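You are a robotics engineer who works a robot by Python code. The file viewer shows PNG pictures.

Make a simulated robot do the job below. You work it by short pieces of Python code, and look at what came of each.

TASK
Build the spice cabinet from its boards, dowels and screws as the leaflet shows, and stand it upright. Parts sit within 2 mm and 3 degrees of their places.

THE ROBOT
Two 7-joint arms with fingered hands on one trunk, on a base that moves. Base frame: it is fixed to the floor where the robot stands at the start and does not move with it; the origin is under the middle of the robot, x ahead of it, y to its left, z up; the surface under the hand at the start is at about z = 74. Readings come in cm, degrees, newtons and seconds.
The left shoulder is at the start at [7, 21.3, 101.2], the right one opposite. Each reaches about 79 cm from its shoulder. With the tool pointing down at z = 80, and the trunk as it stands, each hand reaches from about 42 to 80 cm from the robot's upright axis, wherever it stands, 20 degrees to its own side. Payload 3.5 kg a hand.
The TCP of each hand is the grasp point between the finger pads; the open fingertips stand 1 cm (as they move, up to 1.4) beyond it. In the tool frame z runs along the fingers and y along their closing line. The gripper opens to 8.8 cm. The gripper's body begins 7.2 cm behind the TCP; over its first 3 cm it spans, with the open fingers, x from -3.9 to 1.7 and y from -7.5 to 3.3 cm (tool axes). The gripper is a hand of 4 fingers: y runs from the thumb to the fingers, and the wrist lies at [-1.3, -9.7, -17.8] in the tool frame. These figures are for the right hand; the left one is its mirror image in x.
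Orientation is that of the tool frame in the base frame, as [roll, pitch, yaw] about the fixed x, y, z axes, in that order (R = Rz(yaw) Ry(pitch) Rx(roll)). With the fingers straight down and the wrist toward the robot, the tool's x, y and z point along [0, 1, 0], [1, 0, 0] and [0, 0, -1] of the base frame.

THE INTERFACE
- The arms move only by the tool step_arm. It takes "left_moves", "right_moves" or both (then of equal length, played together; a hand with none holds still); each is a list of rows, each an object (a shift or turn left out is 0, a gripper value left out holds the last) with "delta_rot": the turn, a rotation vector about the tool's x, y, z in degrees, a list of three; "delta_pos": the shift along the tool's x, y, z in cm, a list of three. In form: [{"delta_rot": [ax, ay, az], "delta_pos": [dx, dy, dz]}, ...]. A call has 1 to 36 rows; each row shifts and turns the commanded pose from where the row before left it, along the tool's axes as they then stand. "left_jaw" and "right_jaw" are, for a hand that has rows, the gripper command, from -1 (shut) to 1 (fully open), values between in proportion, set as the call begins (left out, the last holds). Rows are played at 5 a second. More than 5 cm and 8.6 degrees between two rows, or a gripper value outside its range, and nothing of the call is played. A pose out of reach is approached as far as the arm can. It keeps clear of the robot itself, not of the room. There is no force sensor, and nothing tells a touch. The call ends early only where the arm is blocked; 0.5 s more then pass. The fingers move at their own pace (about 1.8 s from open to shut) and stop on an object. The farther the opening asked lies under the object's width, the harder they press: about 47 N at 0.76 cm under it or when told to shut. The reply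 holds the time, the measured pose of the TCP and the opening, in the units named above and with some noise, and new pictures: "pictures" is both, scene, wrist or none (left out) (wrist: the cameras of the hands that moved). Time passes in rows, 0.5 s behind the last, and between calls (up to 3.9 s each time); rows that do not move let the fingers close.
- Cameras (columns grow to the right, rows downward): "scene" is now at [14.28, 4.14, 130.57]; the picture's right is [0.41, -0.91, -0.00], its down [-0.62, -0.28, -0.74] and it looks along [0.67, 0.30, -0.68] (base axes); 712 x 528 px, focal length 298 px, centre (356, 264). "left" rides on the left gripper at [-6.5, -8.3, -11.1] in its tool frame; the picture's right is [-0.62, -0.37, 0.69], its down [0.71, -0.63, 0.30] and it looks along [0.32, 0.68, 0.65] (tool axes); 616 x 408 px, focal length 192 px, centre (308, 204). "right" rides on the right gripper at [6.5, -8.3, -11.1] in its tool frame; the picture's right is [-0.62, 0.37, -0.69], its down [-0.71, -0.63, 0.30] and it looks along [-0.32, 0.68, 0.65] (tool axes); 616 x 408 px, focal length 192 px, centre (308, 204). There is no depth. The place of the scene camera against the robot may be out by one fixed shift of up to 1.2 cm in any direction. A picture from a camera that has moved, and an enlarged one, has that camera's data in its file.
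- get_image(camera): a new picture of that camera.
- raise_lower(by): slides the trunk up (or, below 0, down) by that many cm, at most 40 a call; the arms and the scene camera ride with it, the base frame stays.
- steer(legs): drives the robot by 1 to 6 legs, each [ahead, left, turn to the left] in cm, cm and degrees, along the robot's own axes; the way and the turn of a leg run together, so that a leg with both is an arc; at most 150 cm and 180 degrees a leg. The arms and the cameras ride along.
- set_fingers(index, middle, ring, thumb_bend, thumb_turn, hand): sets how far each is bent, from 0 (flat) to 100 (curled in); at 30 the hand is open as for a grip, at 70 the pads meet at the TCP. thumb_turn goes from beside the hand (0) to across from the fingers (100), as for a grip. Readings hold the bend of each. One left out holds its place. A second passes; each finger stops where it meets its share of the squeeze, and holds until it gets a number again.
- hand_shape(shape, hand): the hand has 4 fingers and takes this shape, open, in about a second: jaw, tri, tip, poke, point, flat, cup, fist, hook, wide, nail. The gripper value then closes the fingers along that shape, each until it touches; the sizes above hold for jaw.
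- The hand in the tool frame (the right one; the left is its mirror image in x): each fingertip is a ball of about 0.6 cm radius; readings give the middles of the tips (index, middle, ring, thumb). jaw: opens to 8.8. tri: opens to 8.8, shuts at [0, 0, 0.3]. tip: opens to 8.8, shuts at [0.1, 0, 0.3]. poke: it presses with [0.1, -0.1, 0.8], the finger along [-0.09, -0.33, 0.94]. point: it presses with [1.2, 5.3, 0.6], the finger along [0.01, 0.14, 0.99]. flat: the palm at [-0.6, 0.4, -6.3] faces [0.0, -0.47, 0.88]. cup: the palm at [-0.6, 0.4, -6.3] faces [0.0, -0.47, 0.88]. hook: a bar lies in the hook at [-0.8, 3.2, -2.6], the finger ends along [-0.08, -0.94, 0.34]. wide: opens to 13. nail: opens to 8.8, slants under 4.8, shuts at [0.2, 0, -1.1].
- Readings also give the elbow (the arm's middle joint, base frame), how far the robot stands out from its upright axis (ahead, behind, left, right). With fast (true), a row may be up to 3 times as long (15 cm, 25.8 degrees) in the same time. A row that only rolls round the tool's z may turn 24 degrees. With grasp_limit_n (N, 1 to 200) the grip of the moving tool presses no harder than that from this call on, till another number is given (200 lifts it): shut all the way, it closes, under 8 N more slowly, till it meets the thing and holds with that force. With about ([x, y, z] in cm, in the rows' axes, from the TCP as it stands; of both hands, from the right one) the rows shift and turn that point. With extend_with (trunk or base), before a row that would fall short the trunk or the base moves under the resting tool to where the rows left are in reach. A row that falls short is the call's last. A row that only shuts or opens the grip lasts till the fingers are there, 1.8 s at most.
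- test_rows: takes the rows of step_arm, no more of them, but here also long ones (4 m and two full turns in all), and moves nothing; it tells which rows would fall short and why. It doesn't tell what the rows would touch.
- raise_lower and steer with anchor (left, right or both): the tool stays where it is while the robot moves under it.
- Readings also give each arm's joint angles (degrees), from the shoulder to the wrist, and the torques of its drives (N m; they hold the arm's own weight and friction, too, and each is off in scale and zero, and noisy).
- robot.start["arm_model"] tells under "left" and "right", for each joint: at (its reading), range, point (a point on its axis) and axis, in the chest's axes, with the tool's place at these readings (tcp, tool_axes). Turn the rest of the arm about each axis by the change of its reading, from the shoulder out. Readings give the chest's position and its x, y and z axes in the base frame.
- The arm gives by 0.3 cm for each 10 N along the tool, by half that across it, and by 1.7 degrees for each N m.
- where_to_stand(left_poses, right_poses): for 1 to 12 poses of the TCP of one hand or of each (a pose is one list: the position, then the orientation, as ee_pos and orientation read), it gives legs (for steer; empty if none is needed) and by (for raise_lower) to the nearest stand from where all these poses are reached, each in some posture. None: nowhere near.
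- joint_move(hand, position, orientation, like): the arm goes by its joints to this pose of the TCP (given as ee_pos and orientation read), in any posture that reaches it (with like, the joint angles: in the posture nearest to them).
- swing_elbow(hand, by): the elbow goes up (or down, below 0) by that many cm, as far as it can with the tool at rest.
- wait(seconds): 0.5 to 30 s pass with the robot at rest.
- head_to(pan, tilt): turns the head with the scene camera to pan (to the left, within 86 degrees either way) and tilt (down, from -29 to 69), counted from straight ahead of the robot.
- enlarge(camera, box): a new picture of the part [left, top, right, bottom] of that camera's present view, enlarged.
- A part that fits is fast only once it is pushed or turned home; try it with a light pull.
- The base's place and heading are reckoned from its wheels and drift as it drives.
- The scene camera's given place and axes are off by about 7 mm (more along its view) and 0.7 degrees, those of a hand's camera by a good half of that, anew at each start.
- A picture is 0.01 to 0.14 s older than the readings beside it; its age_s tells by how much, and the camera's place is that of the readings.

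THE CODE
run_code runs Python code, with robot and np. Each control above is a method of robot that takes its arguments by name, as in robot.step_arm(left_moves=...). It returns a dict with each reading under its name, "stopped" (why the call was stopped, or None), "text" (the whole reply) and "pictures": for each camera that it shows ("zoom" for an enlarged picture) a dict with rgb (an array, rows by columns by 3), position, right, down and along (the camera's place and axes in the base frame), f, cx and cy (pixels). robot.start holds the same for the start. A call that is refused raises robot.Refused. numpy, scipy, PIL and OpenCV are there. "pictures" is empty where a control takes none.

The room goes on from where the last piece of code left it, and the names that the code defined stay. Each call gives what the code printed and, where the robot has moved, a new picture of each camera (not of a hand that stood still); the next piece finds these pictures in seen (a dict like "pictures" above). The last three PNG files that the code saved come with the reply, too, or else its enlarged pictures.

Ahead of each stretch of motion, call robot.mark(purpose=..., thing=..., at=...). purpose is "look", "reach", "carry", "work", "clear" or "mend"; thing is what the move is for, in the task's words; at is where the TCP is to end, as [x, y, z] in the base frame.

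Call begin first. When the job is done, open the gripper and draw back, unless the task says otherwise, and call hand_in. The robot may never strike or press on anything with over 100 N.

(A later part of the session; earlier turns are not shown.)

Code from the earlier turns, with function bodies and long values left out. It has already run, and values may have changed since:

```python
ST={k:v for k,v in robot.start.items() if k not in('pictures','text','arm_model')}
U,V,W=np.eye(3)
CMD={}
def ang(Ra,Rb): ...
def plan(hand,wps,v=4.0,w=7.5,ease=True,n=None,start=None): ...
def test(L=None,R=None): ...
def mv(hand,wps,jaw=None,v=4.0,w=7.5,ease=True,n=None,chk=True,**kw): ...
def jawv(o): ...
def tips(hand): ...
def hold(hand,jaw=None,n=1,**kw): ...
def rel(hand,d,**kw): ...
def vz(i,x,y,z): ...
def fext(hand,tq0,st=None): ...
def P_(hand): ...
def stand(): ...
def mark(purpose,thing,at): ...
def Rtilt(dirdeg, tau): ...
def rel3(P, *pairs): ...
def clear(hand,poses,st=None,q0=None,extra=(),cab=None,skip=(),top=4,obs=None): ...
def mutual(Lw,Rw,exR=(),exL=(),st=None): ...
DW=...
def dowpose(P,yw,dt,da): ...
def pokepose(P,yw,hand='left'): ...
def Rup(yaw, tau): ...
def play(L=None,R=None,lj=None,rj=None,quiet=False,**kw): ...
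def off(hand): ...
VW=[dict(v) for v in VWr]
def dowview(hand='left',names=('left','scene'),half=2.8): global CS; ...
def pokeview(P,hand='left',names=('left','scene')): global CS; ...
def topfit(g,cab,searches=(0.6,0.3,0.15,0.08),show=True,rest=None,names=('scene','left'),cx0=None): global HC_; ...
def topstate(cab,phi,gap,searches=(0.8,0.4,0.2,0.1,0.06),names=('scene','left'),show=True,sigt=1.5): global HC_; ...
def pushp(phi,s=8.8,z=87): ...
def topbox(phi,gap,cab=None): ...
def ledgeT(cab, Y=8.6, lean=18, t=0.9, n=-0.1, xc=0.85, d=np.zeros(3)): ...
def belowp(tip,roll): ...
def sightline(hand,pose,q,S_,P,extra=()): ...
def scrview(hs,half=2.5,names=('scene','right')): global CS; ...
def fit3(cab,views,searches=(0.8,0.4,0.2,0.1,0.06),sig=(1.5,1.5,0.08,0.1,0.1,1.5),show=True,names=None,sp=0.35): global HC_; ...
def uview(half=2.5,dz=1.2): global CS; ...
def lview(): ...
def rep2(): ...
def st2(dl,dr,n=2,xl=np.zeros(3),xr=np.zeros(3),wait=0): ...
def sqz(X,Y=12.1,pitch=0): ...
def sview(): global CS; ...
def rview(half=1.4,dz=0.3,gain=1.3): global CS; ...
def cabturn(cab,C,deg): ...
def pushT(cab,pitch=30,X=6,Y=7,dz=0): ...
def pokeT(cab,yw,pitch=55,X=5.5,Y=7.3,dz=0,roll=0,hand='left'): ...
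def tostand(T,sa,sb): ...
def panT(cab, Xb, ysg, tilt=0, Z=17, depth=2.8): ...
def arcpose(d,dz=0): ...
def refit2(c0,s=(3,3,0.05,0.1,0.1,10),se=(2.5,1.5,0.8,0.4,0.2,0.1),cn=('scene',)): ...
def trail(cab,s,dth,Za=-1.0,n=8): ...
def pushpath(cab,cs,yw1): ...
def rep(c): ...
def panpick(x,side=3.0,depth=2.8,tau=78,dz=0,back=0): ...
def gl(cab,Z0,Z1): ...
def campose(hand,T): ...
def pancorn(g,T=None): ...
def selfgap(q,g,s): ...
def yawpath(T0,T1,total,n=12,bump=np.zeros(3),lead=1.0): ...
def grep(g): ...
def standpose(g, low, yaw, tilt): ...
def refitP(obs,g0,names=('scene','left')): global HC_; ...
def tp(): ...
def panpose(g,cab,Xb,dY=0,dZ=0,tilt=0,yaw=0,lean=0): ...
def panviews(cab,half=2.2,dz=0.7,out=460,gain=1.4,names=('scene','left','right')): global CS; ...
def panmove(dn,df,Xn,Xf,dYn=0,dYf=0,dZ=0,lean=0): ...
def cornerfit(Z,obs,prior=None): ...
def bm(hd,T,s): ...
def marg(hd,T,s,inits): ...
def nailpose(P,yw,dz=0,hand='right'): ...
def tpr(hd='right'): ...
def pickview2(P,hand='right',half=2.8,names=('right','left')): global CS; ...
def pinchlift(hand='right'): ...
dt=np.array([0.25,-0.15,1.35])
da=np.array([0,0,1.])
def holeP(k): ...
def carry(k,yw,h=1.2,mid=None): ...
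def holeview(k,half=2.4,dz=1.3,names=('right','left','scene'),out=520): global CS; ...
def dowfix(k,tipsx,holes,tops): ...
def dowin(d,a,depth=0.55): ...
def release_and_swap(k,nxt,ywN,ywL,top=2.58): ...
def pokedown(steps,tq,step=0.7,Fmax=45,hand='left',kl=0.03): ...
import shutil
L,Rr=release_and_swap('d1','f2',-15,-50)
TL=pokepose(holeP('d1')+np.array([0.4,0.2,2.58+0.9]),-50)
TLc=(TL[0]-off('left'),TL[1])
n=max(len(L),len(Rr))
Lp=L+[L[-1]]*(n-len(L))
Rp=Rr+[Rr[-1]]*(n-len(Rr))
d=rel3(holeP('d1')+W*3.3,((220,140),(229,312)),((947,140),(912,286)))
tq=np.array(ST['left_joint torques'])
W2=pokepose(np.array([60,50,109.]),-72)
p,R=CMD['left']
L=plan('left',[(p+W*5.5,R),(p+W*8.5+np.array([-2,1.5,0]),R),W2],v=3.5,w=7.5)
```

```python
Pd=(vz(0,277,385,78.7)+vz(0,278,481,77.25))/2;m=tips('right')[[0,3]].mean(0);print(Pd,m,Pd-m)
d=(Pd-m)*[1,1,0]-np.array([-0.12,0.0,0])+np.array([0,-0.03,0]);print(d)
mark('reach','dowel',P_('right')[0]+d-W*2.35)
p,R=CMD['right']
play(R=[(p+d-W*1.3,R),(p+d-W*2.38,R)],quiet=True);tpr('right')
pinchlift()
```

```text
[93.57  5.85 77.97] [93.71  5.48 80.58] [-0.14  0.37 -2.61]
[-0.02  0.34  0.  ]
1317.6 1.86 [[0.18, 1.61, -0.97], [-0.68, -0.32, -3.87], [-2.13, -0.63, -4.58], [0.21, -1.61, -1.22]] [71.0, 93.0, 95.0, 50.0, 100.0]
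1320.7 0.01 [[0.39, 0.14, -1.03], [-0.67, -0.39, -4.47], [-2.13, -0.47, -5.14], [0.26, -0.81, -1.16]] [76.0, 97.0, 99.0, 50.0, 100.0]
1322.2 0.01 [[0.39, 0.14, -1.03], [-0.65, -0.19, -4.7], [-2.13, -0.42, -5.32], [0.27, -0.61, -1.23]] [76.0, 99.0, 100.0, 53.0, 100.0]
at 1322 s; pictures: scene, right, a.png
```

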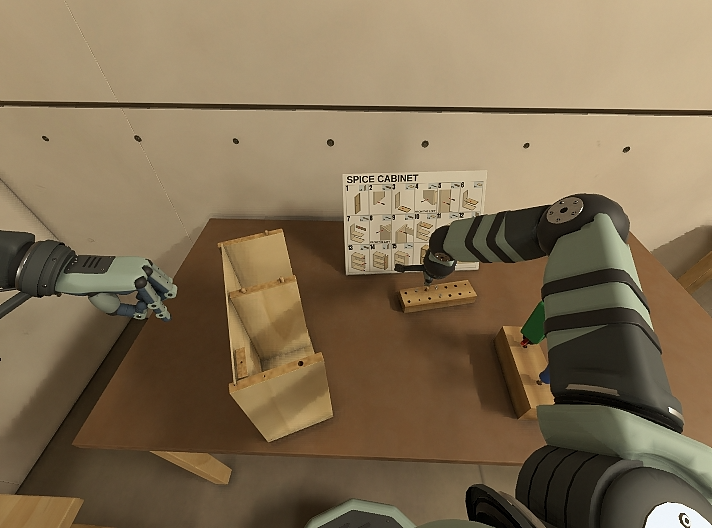

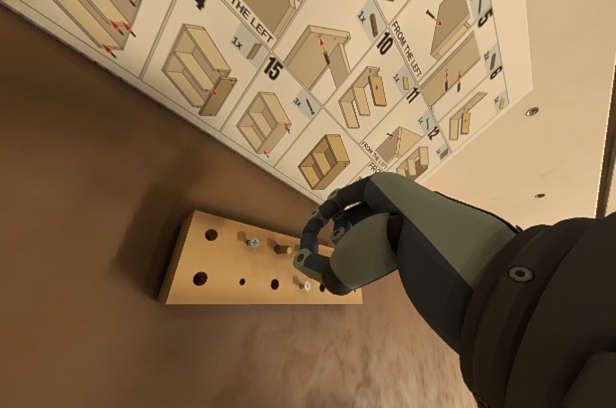

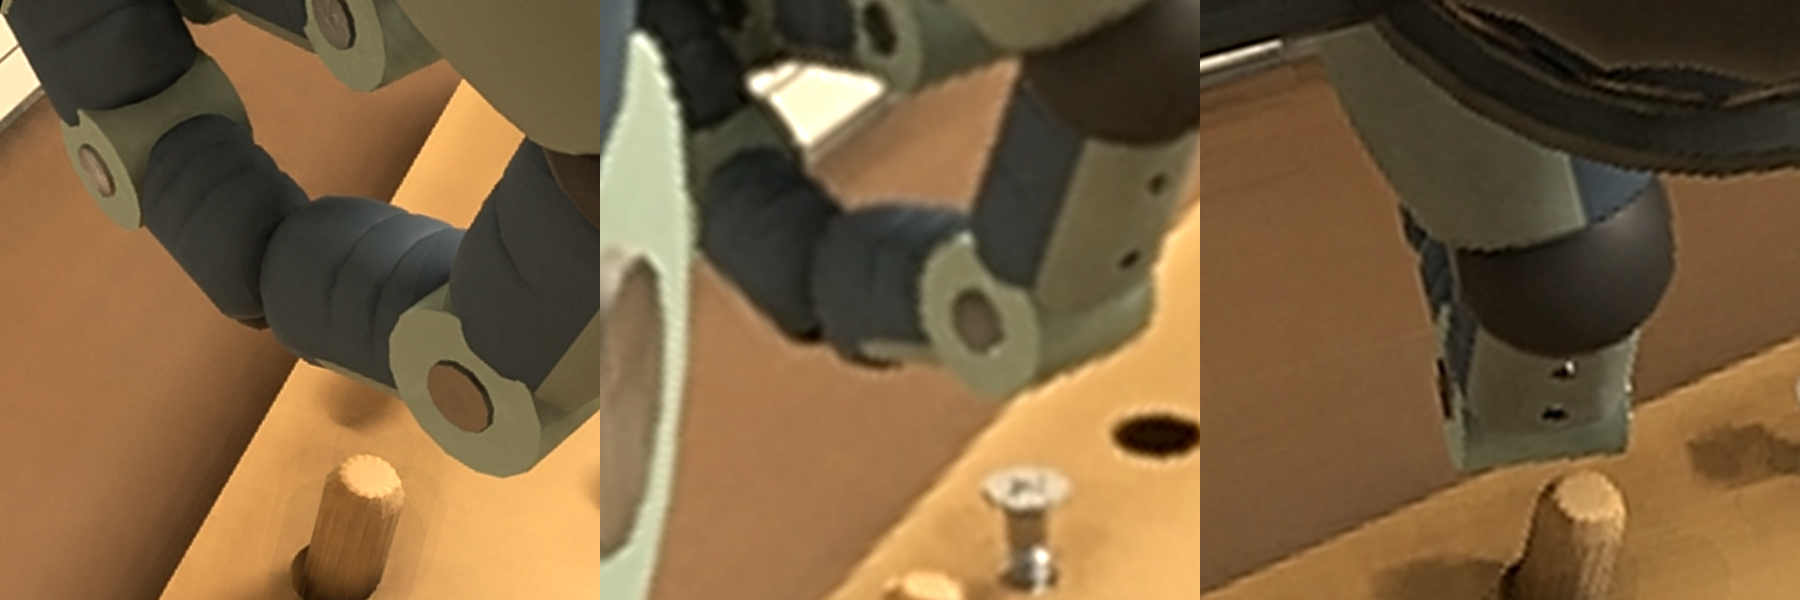

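```python
mark('mend','dowel',P_('right')[0]-W*1.6)
p,R=CMD['right']
Pt=vz(0,370,475,78.65);Pb=vz(0,338,575,77.25);print('top',Pt,'base',Pb, 'scene',vz(2,1588,497,78.65));print(P_('right')[0],CMD['right'][0],tips('right')[[0,3]].mean(0))
pickview2(np.array([93.6,5.3,78.2]),names=('right','left','scene'))
```

```text
top [93.17  5.09 78.65] base [93.31  5.39 77.25] scene [93.35  4.85 78.65]
[93.66  5.57 80.83] [93.62  6.28 81.83] [93.53  5.95 81.96]
tips [[93.91  5.91 81.86]
 [93.16  6.   82.06]] mid [93.53  5.95 81.96] P [93.6  5.3 78.2]
at 1322 s; pictures: a.png
```

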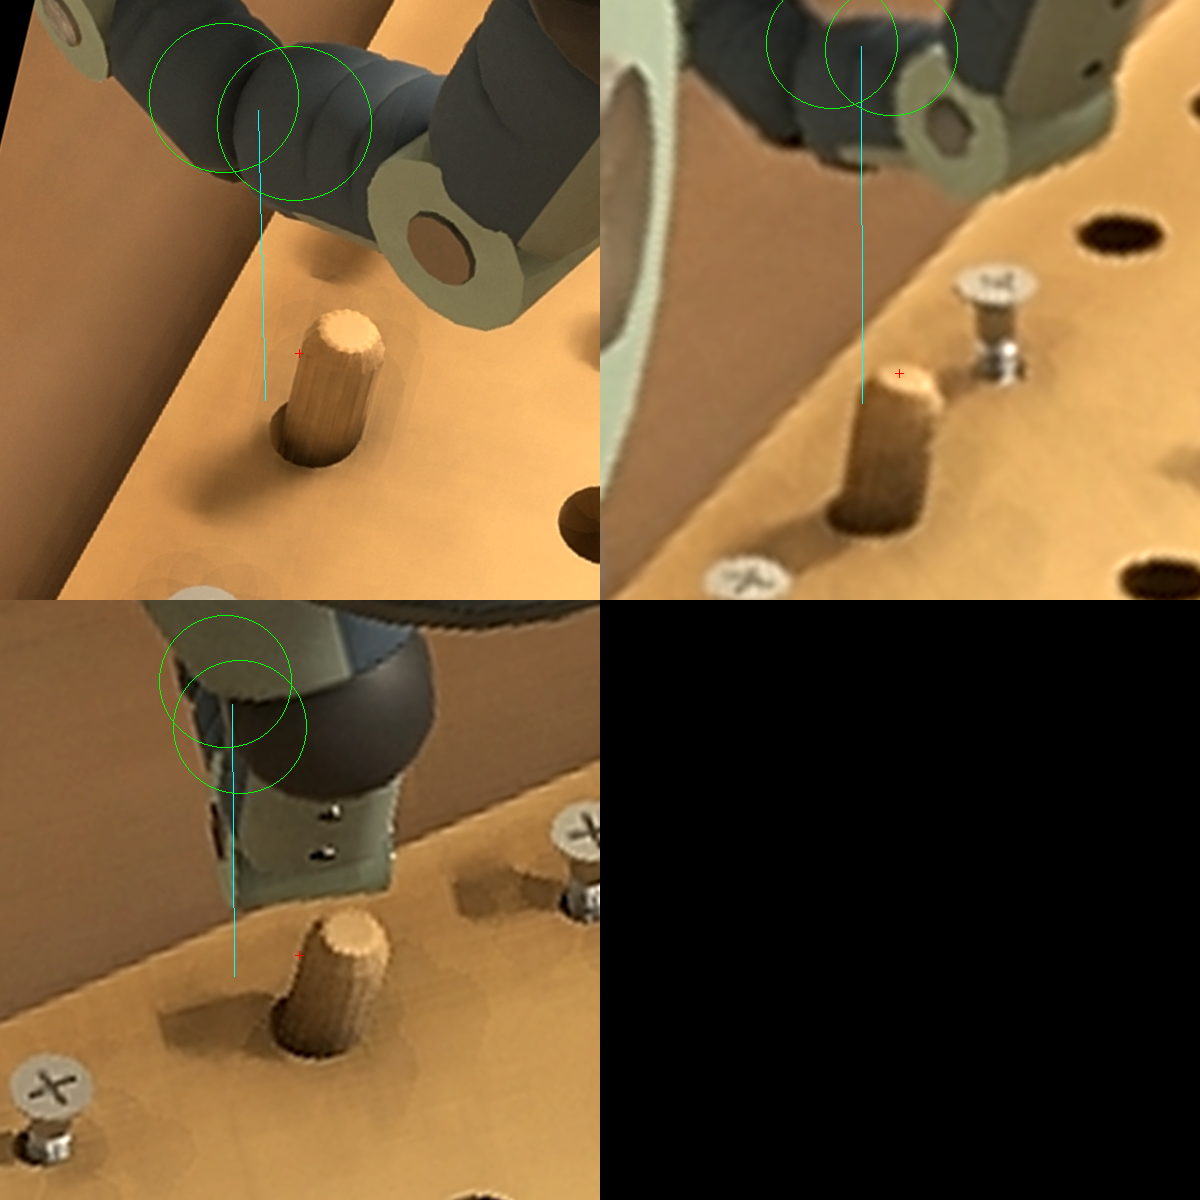

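```python
p,R=CMD['right'];pm=P_('right')[0]
tgt=np.array([93.35,5.14,78.1]);Tp=tgt-R@np.array([0.2,-0.05,-1.1]);d=Tp-pm;print(d)
play(R=[(p+d*[0.5,0.5,0],R),(p+d*[1,1,0.1],R),(p+d*[1,1,0.2],R),(p+d*[1,1,0.3],R)],rj=jawv(1.9),quiet=True);tpr('right')
for i in range(3):
    t=np.array(ST['right_fingertips']);
    if t[0,1]-t[3,1]>3.0: break
    hold('right',n=1,quiet=True);tpr('right')
play(R=[(p+d*[1,1,0.65],R),(p+d,R)]);pickview2(np.array([93.23,5.22,78.05]),names=('right','left','scene'))
```

```text
[-0.32 -0.64 -3.83]
1323.3 1.86 [[0.22, 1.57, -1.1], [-0.75, -0.34, -4.01], [-2.14, -0.58, -4.62], [0.22, -1.57, -1.11]] [72.0, 93.0, 95.0, 50.0, 100.0]
right at [93.41  4.81 77.11] dev [ 0.11 -0.83 -0.89] rot [-0.1  0.3 -0.5] open 1.86 q [105, 42, 28, 82, 35, 20, -7]
tips [[94.99  4.61 78.2 ]
 [91.97  5.44 78.23]] mid [93.48  5.02 78.21] P [93.23  5.22 78.05]
at 1324 s; pictures: scene, right, a.png
```

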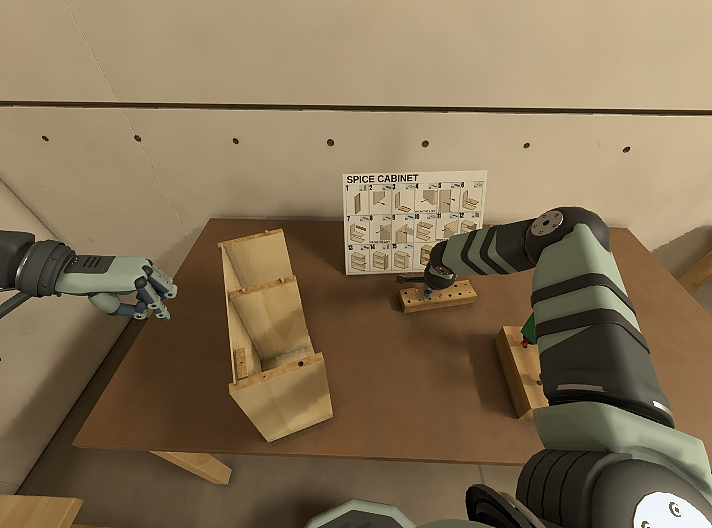

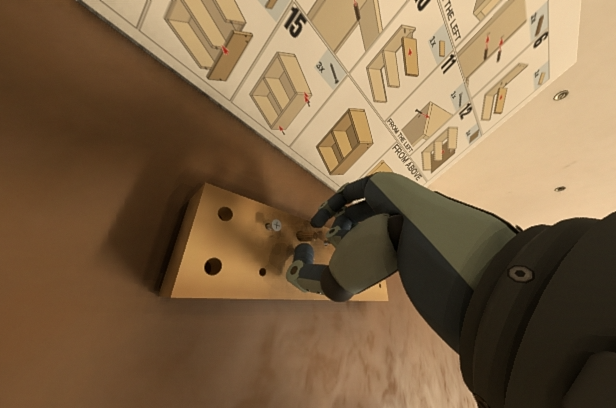

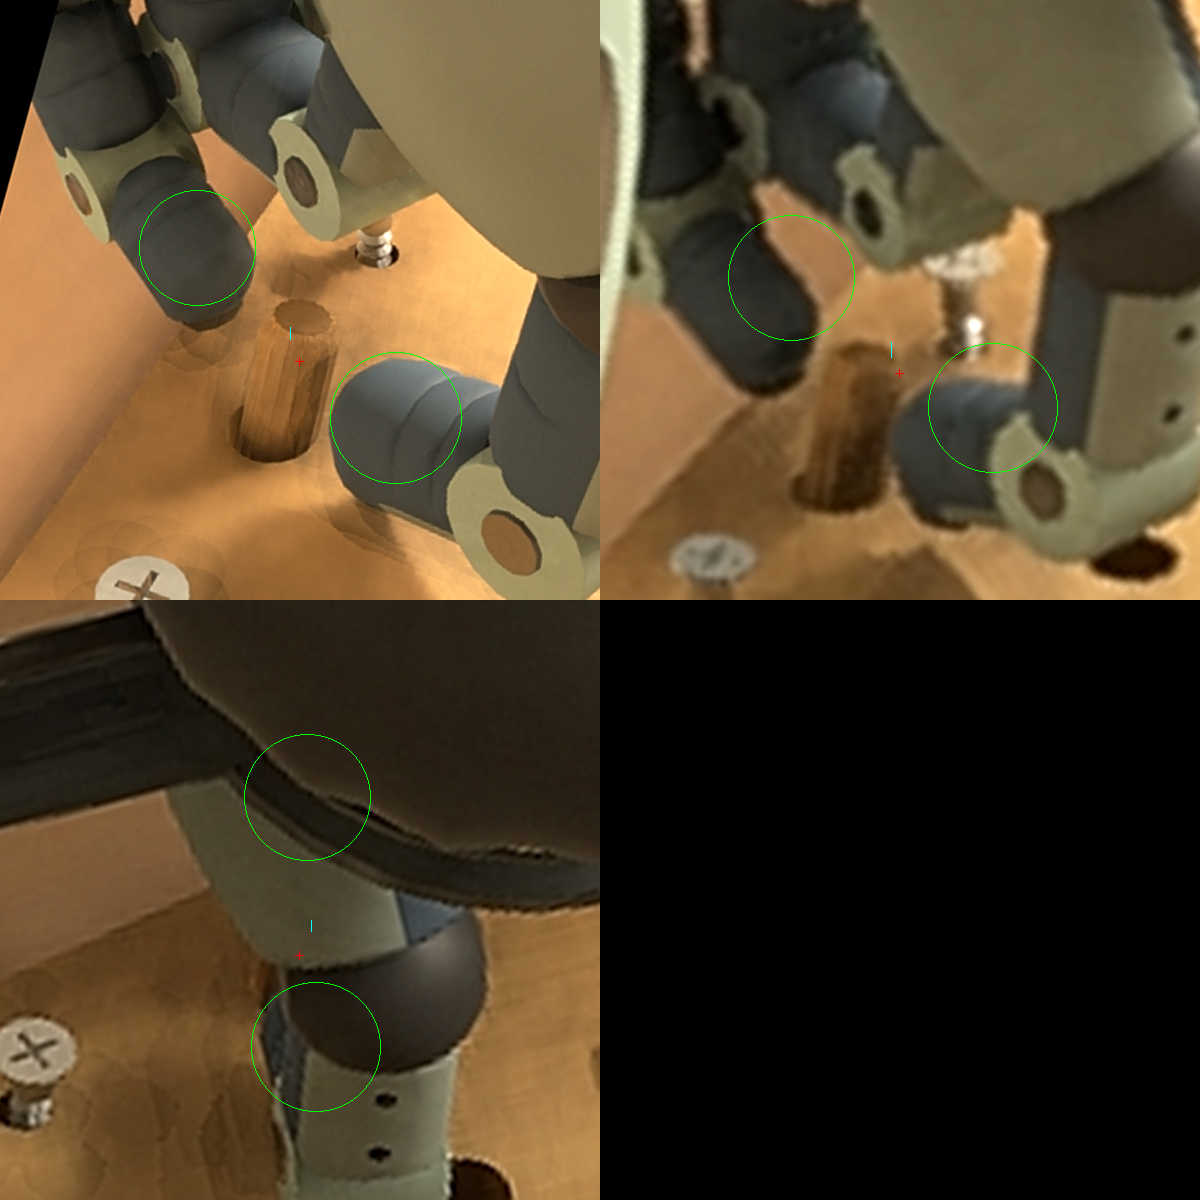

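```python
Pt=vz(0,303,316,78.65);Pb=vz(0,277,432,77.25);Pm=Pb+(Pt-Pb)*(78.2-77.25)/1.4
c=VW[0];pc,Rc=P_('right')
# tool frame from the camera's own pose
print(Pt,Pb,Pm, Rc.T@(Pm-pc), Rc.T@(c['p']-pc))
print(rel3(Pm,((296,338),(295,353)),((860,385),(855,395))))
```

```text
[93.2   5.21 78.65] [93.3   5.5  77.25] [93.23  5.3  78.2 ] [ 0.42 -0.31 -1.09] [  6.89  -8.71 -11.13]
rel [-0.14  0.24  0.05] res [-0.02  0.    0.02 -0.  ]
[-0.14  0.24  0.05]
at 1324 s; pictures: none, as the robot has not moved
```

```python
rel('right',np.array([-0.08,0.17,-0.08]),n=1,quiet=True);print(P_('right')[0])
hold('right',-1,n=6,grasp_limit_n=5,quiet=True);tpr('right')
t=np.array(ST['right_fingertips'])
if t[0,1]-t[3,1]>1.4:
    p,R=CMD['right'];play(R=[(p+W*0.8*i,R) for i in range(1,6)],quiet=True);tpr('right')
dowview('right',names=('right','left','scene'),half=2.6)
```

```text
[93.37  5.16 77.05]
1326.9 0.29 [[0.35, 0.58, -0.95], [-0.66, -0.28, -4.72], [-2.07, -0.53, -5.3], [0.21, -1.05, -1.19]] [75.0, 99.0, 100.0, 50.0, 100.0]
1328.3 0.27 [[0.35, 0.58, -0.95], [-0.66, -0.28, -4.72], [-2.12, -0.43, -5.36], [0.21, -1.05, -1.19]] [75.0, 99.0, 100.0, 50.0, 100.0]
at 1328 s; pictures: scene, right, a.png
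```

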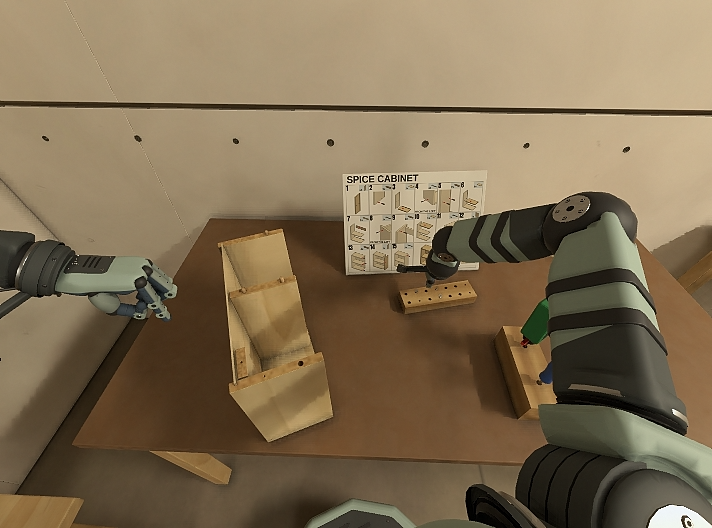

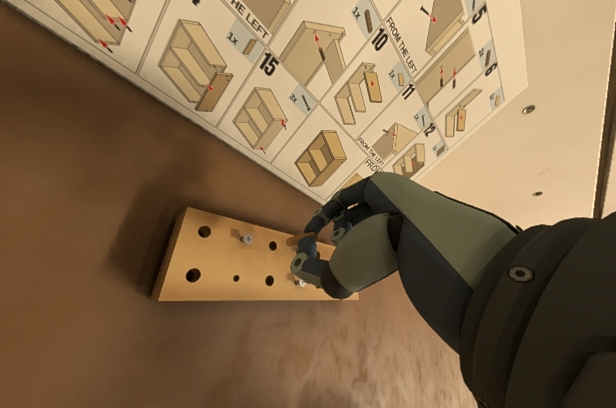

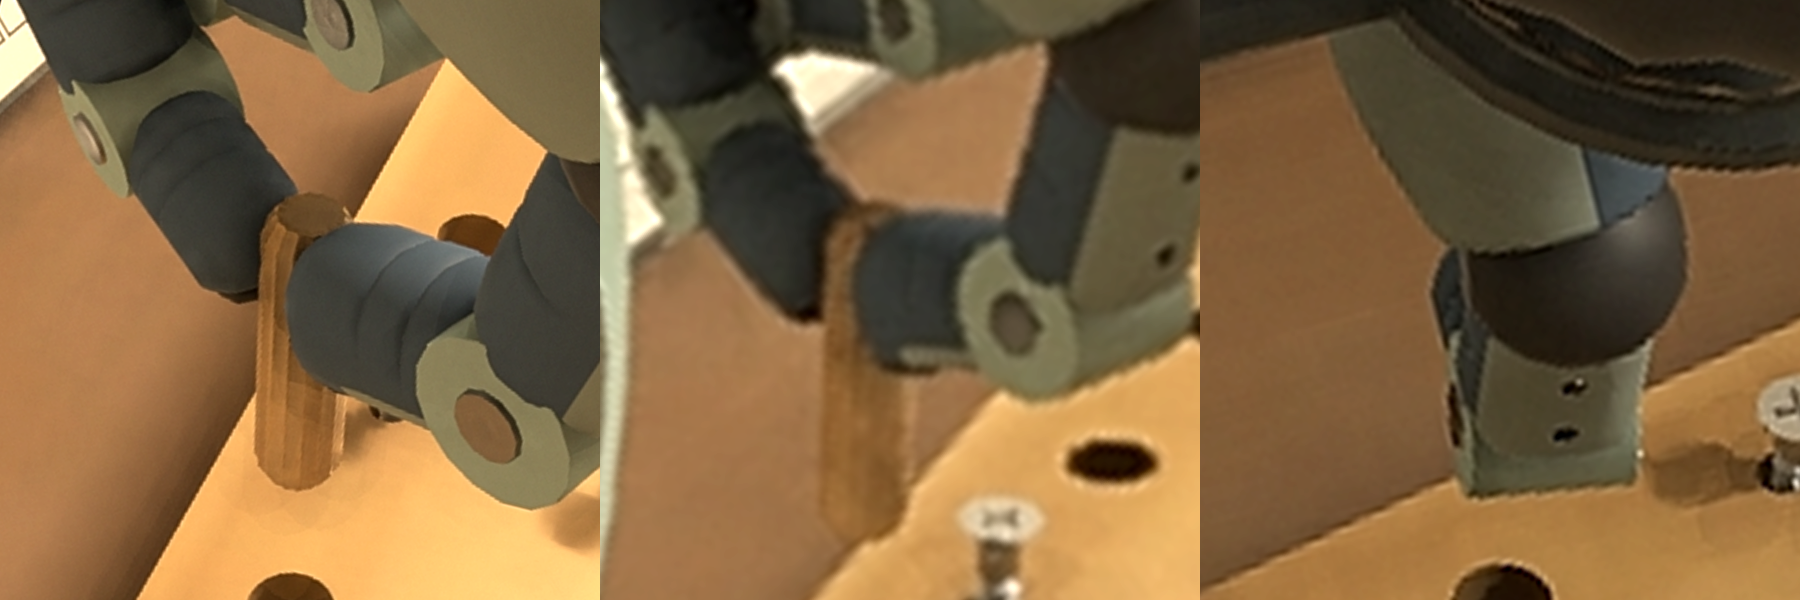

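```python
Rr=carry('dT',108,h=1.4)
print(np.array([r[0] for r in Rr]).round(1)[::2])
ok=test(R=Rr)
```

```text
right ikerr 0.0 [(4.9, 'top', 'dowel', 14), (5.5, 'leaf', 'hand', 0), (9.1, 'rail', 'dowel', 14), (10.2, 'back', 'dowel', 14)] q [130, 44, 81, 127, 48, -22, -63]
mutual (11.2, 'hand', 'hand', 17)
20
[[ 93.    5.9  84.2]
 [ 91.4   6.7  91.6]
 [ 88.5   8.5  96.9]
 [ 84.3  11.5 101.6]
 [ 79.6  15.  104.9]
 [ 75.1  18.5 106.3]
 [ 69.4  23.2 106.9]
 [ 63.6  28.3 107.3]
 [ 59.6  31.9 107.5]
 [ 58.8  32.6 105.8]]
test: every row is in reach
at 1328 s; pictures: scene
```

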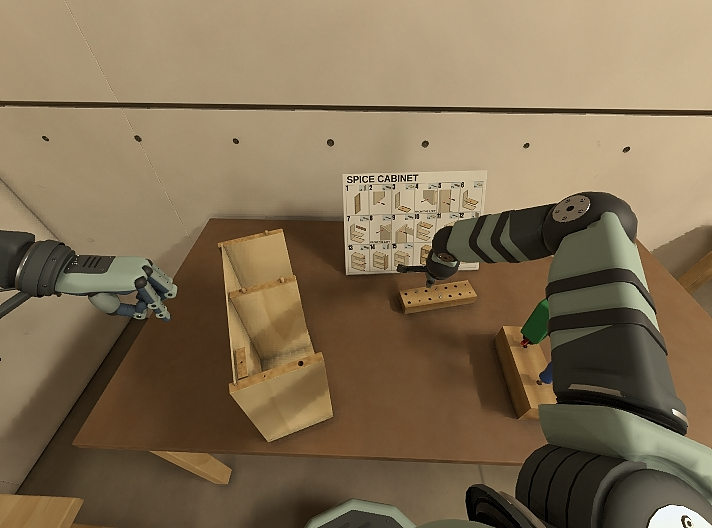

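```python
play(R=Rr);holeview('dT',half=2.8,dz=1.8)
```

```text
right at [ 58.95  32.35 103.4 ] dev [ 0.17 -0.25 -0.68] rot [-0.3  0.2 -0.3] open 0.2 q [140, 37, 56, 128, 25, -22, -68]
at 1333 s; pictures: scene, right, a.png
```

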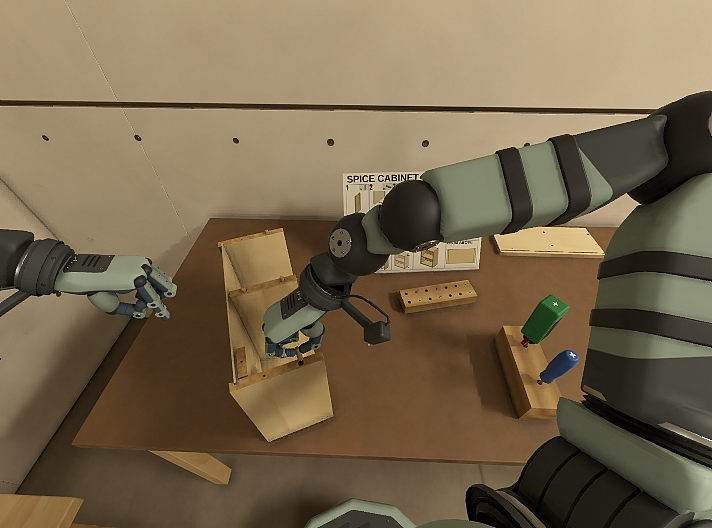

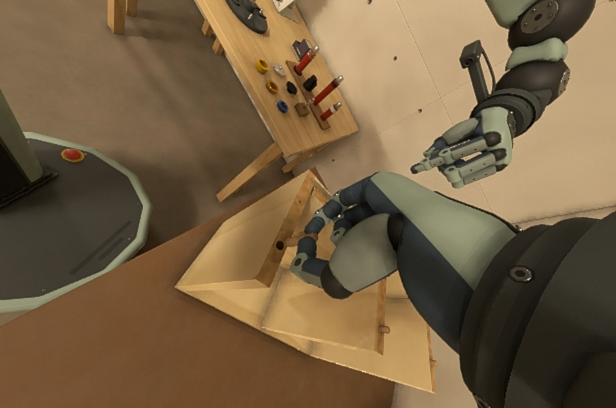

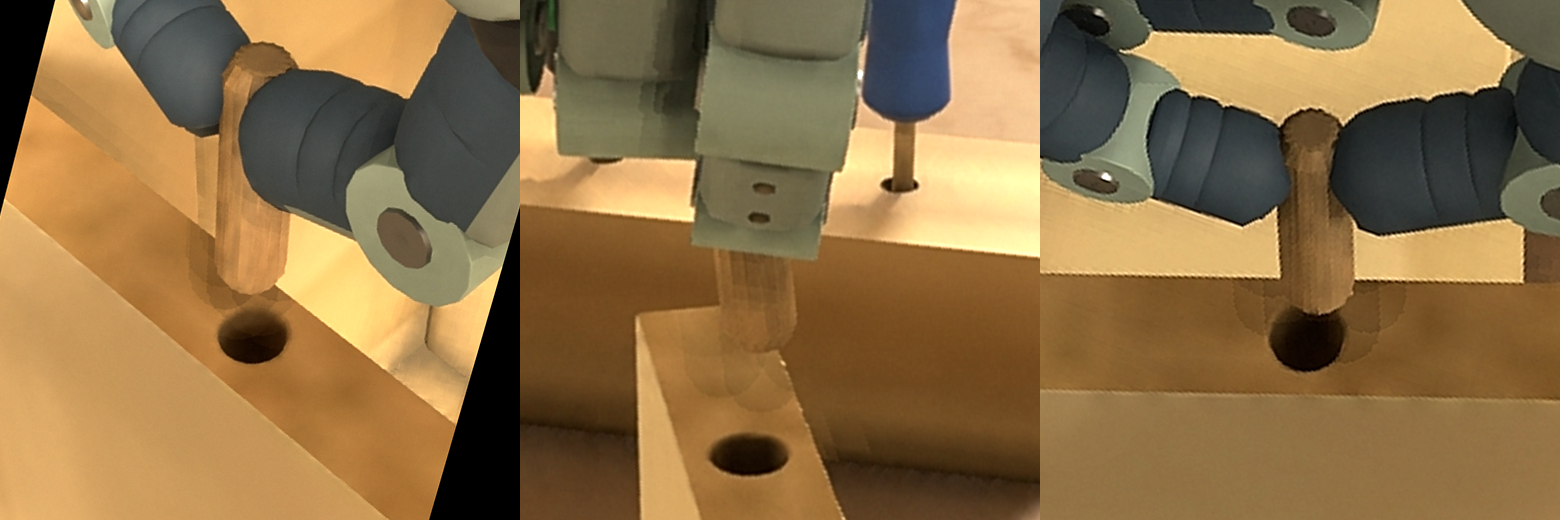

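```python
d,a=dowfix('dT',[(250,272),(759,338),(1318,288)],[(253,336),(749,454),(1306,339)],[(264,60),(744,90),(1309,128)])
T1=dowin(d,a);print(T1[0]-CMD['right'][0],ang(T1[1],CMD['right'][1]))
mark('work','dowel',T1[0]-W*1.0)
mv('right',[T1],n=2);holeview('dT',half=2.8,dz=1.5)
```

```text
rel [ 0.07  0.16 -1.39] res [-0.02  0.    0.    0.01  0.02 -0.02]
axis [0.05 0.05 1.  ]
[ 0.    0.09 -1.02] 3.9986619609664387
right at [ 59.07  32.4  102.2 ] dev [ 0.29 -0.29 -0.86] rot [-0.1  0.2 -0.2] open 0.2 q [140, 38, 55, 132, 24, -16, -71]
at 1334 s; pictures: scene, right, a.png
```

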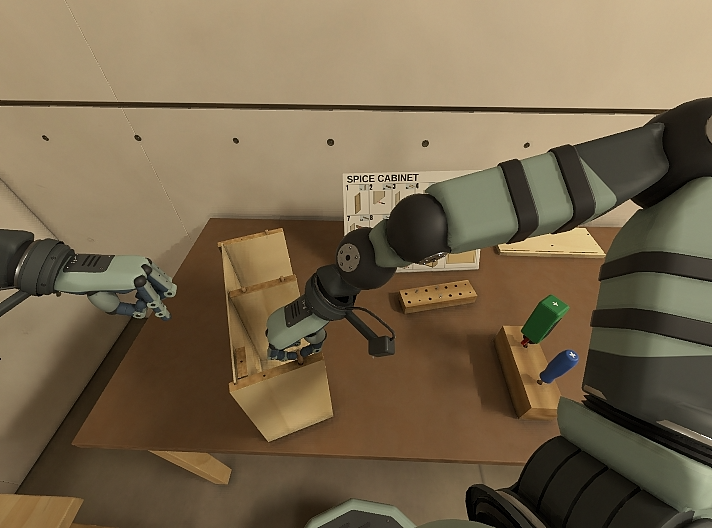

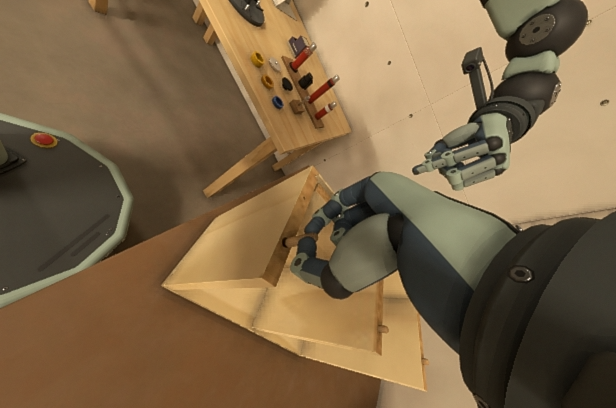

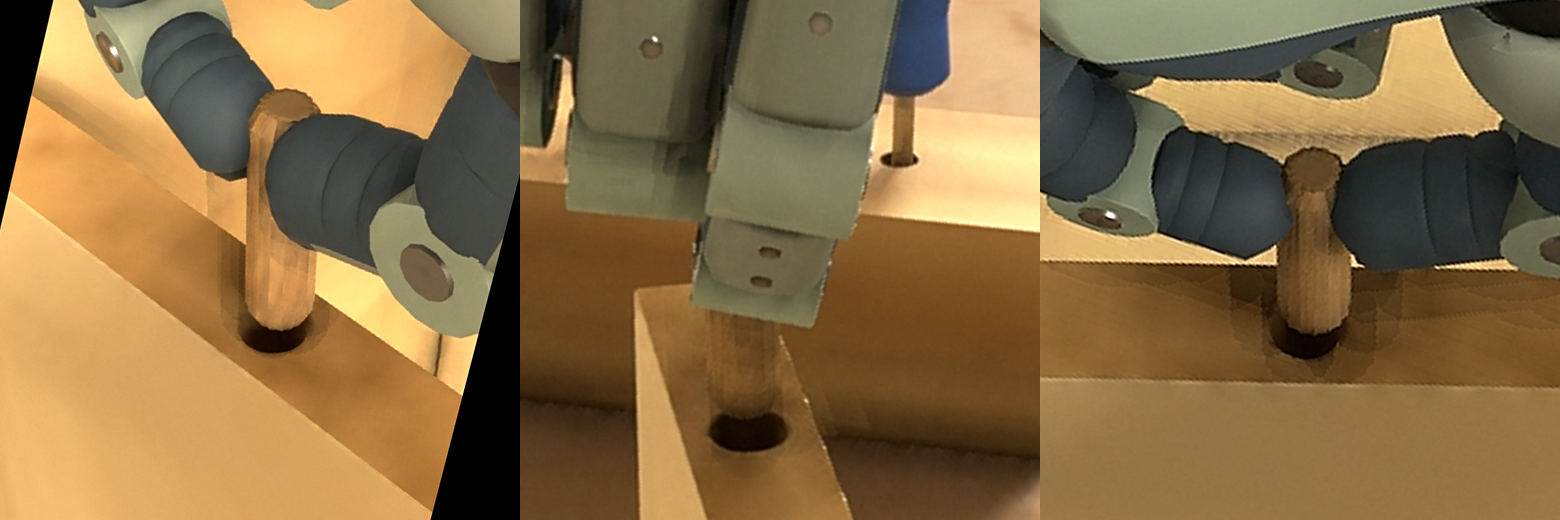

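```python
d=rel3(holeP('dT'),((279,311),(274,325)),((743,406),(748,431)),((1314,311),(1306,325)))
tq=np.array(ST['right_joint torques']);p,R=CMD['right'];p=p+d*[1,1,0]
play(R=[(p-W*0.45,R),(p-W*0.9,R)],quiet=True);print(fext('right',tq),P_('right')[0])
for i in range(3):
    F=fext('right',tq)
    if F[2]>4.5: break
    rel('right',-W*0.25,n=1,quiet=True);print(fext('right',tq),P_('right')[0])
holeview('dT',half=2.8,dz=1.3)
```

```text
rel [-0.06  0.06 -0.27] res [-0.02  0.   -0.01 -0.    0.01 -0.  ]
[ 0.09 -1.43  4.81] [ 59.    32.58 101.44]
at 1335 s; pictures: scene, right, a.png
```

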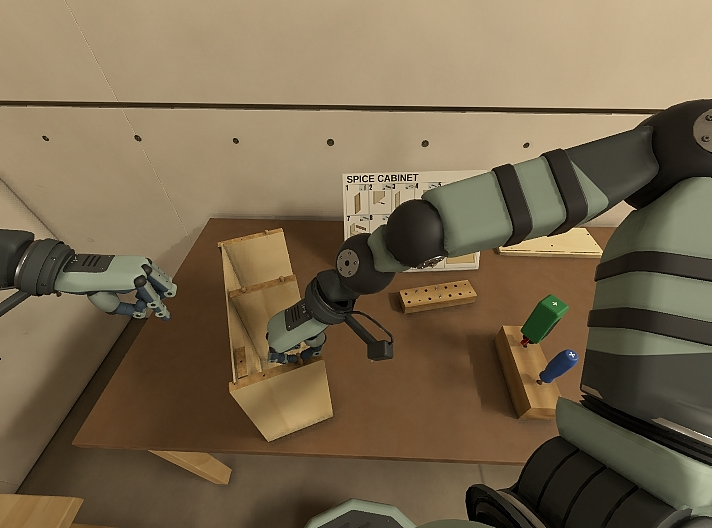

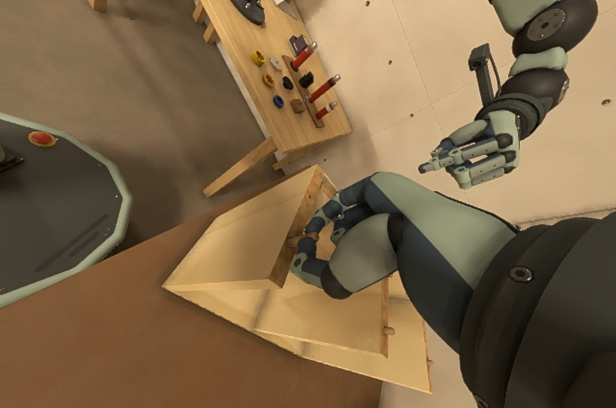

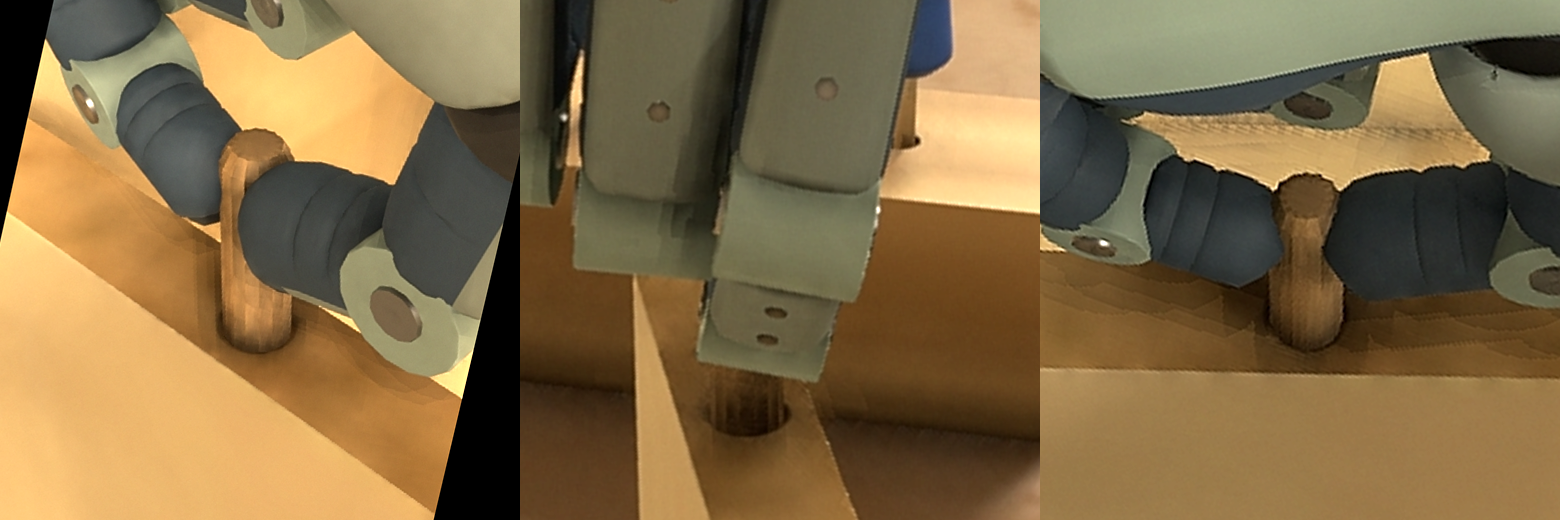

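```python
for k,v in list(globals().items()):
    if isinstance(v,tuple) and len(v)==2 and all(isinstance(x,np.ndarray) for x in v) and v[0].shape==(3,) and v[1].shape==(3,3) and np.linalg.norm(v[0])<30:
        print(k,v[0].round(1),v[1].round(2).tolist())
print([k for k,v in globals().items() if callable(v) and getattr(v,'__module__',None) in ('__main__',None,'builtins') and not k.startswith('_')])
```

```text
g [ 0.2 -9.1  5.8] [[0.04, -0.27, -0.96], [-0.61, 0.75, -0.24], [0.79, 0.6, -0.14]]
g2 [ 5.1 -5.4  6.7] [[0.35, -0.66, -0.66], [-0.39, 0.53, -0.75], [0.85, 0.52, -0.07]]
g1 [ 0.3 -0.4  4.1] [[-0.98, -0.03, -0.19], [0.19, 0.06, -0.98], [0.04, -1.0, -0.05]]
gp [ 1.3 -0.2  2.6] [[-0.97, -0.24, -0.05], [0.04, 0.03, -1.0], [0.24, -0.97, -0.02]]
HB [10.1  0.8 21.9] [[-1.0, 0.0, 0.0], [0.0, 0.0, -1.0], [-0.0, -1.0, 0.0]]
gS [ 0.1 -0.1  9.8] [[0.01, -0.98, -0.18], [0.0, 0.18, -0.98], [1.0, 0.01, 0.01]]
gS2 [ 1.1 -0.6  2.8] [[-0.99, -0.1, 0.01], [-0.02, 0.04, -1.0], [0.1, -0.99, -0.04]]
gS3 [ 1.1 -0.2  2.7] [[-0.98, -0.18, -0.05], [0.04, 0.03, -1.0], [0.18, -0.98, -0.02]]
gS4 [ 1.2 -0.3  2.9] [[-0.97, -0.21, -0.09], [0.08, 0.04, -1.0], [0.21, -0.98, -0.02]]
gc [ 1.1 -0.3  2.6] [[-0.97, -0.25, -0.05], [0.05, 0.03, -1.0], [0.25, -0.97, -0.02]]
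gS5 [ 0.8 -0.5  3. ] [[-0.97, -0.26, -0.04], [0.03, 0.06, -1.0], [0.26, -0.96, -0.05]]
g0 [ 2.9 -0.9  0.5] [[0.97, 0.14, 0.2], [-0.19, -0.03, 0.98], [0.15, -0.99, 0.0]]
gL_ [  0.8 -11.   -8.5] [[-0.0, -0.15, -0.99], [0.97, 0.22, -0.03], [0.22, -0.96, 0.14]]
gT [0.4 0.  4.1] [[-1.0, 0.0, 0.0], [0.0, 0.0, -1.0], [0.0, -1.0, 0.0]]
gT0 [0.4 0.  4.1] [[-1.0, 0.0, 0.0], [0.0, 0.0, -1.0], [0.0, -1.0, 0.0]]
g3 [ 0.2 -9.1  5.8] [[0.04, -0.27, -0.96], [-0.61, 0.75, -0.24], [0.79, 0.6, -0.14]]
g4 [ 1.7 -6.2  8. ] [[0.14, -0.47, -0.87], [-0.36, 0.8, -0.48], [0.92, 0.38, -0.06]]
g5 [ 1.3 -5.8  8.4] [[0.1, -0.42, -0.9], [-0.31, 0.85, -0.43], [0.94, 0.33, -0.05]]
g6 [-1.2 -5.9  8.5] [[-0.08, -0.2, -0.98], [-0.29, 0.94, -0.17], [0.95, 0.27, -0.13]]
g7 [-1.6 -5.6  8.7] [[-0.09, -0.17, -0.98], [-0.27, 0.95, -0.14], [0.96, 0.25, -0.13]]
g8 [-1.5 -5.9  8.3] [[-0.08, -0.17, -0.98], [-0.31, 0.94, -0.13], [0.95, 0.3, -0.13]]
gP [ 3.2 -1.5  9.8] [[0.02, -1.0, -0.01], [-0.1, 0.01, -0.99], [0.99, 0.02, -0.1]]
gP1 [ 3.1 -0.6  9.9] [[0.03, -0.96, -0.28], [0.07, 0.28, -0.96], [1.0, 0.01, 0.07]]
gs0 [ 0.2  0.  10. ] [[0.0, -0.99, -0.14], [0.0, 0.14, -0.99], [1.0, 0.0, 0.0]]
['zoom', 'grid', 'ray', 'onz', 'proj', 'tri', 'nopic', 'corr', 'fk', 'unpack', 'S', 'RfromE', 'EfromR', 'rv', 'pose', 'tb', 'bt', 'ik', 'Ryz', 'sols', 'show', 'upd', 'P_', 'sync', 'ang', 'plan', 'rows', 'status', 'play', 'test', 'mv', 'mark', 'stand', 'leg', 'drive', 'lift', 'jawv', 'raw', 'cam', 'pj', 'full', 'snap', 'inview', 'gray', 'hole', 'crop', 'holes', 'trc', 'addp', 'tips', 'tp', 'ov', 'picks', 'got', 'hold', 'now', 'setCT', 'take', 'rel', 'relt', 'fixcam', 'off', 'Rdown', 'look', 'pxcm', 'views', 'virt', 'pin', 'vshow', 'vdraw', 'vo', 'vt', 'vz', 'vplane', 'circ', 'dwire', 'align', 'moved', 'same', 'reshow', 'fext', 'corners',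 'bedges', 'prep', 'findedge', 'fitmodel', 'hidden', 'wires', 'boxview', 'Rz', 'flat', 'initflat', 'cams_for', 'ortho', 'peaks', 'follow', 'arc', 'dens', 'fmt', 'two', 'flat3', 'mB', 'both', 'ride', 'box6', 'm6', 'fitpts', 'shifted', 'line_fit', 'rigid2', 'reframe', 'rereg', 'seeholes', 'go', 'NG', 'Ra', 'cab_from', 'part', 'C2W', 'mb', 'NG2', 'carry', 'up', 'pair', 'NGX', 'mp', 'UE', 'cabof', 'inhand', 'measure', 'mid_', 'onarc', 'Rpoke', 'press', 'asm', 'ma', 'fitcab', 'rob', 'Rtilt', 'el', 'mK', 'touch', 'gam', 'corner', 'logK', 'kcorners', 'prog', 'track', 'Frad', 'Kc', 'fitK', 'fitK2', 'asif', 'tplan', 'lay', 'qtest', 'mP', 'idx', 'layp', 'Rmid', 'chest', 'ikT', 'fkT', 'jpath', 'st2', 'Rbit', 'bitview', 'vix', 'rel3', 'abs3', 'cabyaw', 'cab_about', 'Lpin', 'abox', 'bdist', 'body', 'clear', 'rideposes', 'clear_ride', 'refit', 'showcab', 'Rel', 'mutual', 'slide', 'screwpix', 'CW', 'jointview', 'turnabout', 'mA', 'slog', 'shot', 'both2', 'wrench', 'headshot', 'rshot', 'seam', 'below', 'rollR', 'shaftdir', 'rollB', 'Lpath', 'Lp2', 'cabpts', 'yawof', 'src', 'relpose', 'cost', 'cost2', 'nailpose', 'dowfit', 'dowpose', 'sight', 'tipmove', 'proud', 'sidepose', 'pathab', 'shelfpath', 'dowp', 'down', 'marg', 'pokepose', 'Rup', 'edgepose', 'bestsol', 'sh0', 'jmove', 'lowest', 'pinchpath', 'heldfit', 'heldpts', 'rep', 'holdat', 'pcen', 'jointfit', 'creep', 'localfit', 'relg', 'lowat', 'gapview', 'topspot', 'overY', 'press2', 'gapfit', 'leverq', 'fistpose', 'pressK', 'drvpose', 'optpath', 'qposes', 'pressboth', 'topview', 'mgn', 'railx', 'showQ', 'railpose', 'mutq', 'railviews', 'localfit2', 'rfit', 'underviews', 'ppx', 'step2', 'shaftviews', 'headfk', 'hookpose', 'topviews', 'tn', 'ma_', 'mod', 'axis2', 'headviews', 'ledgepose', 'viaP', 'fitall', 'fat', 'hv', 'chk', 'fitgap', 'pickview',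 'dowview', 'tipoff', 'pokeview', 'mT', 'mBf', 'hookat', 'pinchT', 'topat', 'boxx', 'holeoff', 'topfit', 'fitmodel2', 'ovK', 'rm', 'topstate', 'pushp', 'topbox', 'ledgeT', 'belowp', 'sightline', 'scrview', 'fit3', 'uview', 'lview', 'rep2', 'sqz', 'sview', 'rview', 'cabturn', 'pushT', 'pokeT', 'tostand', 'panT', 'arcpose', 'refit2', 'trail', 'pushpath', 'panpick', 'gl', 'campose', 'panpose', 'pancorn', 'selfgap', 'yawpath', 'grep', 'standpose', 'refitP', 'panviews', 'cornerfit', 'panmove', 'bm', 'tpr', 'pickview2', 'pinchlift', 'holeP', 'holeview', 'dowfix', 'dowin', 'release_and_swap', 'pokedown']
at 1335 s; pictures: none, as the robot has not moved
```

```python
FL=np.array([-0.9,9.0,-1.5])
def flatat(P,yw,tau): R=Rup(yw,tau);return (np.array(P,float)-R@FL,R)
for S in [(27,-42,35,102),(27,-38,42,102),(27,-35,45,98),(27,-42,40,98),(27,-45,30,98)]:
    print(S,[ (yw,bm('right',flatat((117.5,-39,76.2),yw,8),S)) for yw in (0,15)], bm('right',flatat((82,-41,76.2),10,8),S))
for S in [(3,-48,35,102),(3,-48,35,108),(0,-50,40,104),(5,-55,20,104)]:
    T=(np.array([50.5,-45,74.83]),Rtilt(0,90))
    print(S,'L',bm('left',T,S),'R',bm('right',flatat((52,-45,76.2),10,8),S))
```

```text
(27, -42, 35, 102) [(0, 43), (15, 50)] None
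(27, -38, 42, 102) [(0, 55), (15, 60)] None
(27, -35, 45, 98) [(0, 49), (15, 53)] None
(27, -42, 40, 98) [(0, 50), (15, 57)] None
(27, -45, 30, 98) [(0, 26), (15, 39)] 3
(3, -48, 35, 102) L 14 R None
(3, -48, 35, 108) L 13 R 2
(0, -50, 40, 104) L 7 R None
(5, -55, 20, 104) L 32 R 5
at 1335 s; pictures: none, as the robot has not moved
```

```python
for S in [(27,-30,30,100),(27,-33,35,106)]:
  for u_ in (92,86,80):
    print(S,u_,[(yw,ta,bm('right',flatat((u_,-42,76.2),yw,ta),S)) for yw in (10,35) for ta in (8,-15)])
S=(5,-55,0,108)
print('handover')
for yb in (-20,0,20):
  for ta in (150,165,180):
    row=[]
    for (x,z) in ((42,98),(50,98),(46,106)):
        C=np.array([5+x,-55,z]);RL=Rtilt(yb,ta);RR=Rup(yb,ta-180)
        row.append((x,z,bm('left',(C-RL[:,2]*3.6,RL),S),bm('right',(C-RR[:,2]*3.6,RR),S)))
    print(yb,ta,row)
```

```text
(27, -30, 30, 100) 92 [(10, 8, 15), (10, -15, 26), (35, 8, 26), (35, -15, 24)]
(27, -30, 30, 100) 86 [(10, 8, 2), (10, -15, 12), (35, 8, 13), (35, -15, 20)]
(27, -30, 30, 100) 80 [(10, 8, None), (10, -15, None), (35, 8, None), (35, -15, 6)]
(27, -33, 35, 106) 92 [(10, 8, 17), (10, -15, 26), (35, 8, 28), (35, -15, 33)]
(27, -33, 35, 106) 86 [(10, 8, 6), (10, -15, 14), (35, 8, 16), (35, -15, 20)]
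(27, -33, 35, 106) 80 [(10, 8, None), (10, -15, None), (35, 8, 5), (35, -15, 6)]
handover
-20 150 [(42, 98, 23, 24), (50, 98, 22, 12), (46, 106, 17, 12)]
-20 165 [(42, 98, 23, 21), (50, 98, 21, 16), (46, 106, 22, 16)]
-20 180 [(42, 98, 21, 16), (50, 98, 18, 16), (46, 106, 21, 13)]
0 150 [(42, 98, 20, 23), (50, 98, None, 11), (46, 106, 15, 11)]
0 165 [(42, 98, 19, 23), (50, 98, 16, 22), (46, 106, 19, 19)]
0 180 [(42, 98, 18, 19), (50, 98, 11, 23), (46, 106, 18, 18)]
20 150 [(42, 98, None, 22), (50, 98, 4, 11), (46, 106, 3, 11)]
20 165 [(42, 98, 8, 26), (50, 98, 3, 26), (46, 106, None, 22)]
20 180 [(42, 98, 5, 24), (50, 98, None, 30), (46, 106, 10, 23)]
at 1335 s; pictures: none, as the robot has not moved
```

```python
S1=(30,-43,22,98);S2=(-2,-47,22,98)
print([(yw,bm('right',flatat((117.8,-39,76.2),yw,8),S1)) for yw in (5,15,25)],[(u_,yw,bm('right',flatat((u_,-41,76.2),yw,0),S1)) for u_ in (92,85) for yw in (20,35)])
for S in (S2,(-2,-52,22,98),(-2,-52,22,104)):
    print(S,[(yw,bm('left',(np.array([50.5,-45,74.83]),Rtilt(yw,90)),S)) for yw in (0,-10,-20)])
print({k:v for k,v in ST.items() if 'stands' in k or 'out' in k})
TRr=flatat((90,18,112),35,0);print(TRr[0],bm('right',TRr,stand()))
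```

```text
[(5, 31), (15, 39), (25, 40)] [(92, 20, 23), (92, 35, 25), (85, 20, 8), (85, 35, 9)]
(-2, -47, 22, 98) [(0, 16), (-10, 22), (-20, 26)]
(-2, -52, 22, 98) [(0, 27), (-10, 30), (-20, 37)]
(-2, -52, 22, 104) [(0, 26), (-10, 32), (-20, 31)]
{'stands out': [54.2, 26.5, 49.5, 44.9], "right joints allow a turn about the tool's z of": [140.0, -120.0], "left joints allow a turn about the tool's z of": [150.0, -200.0]}
[ 82.11  13.58 110.5 ] 15
at 1335 s; pictures: none, as the robot has not moved
```

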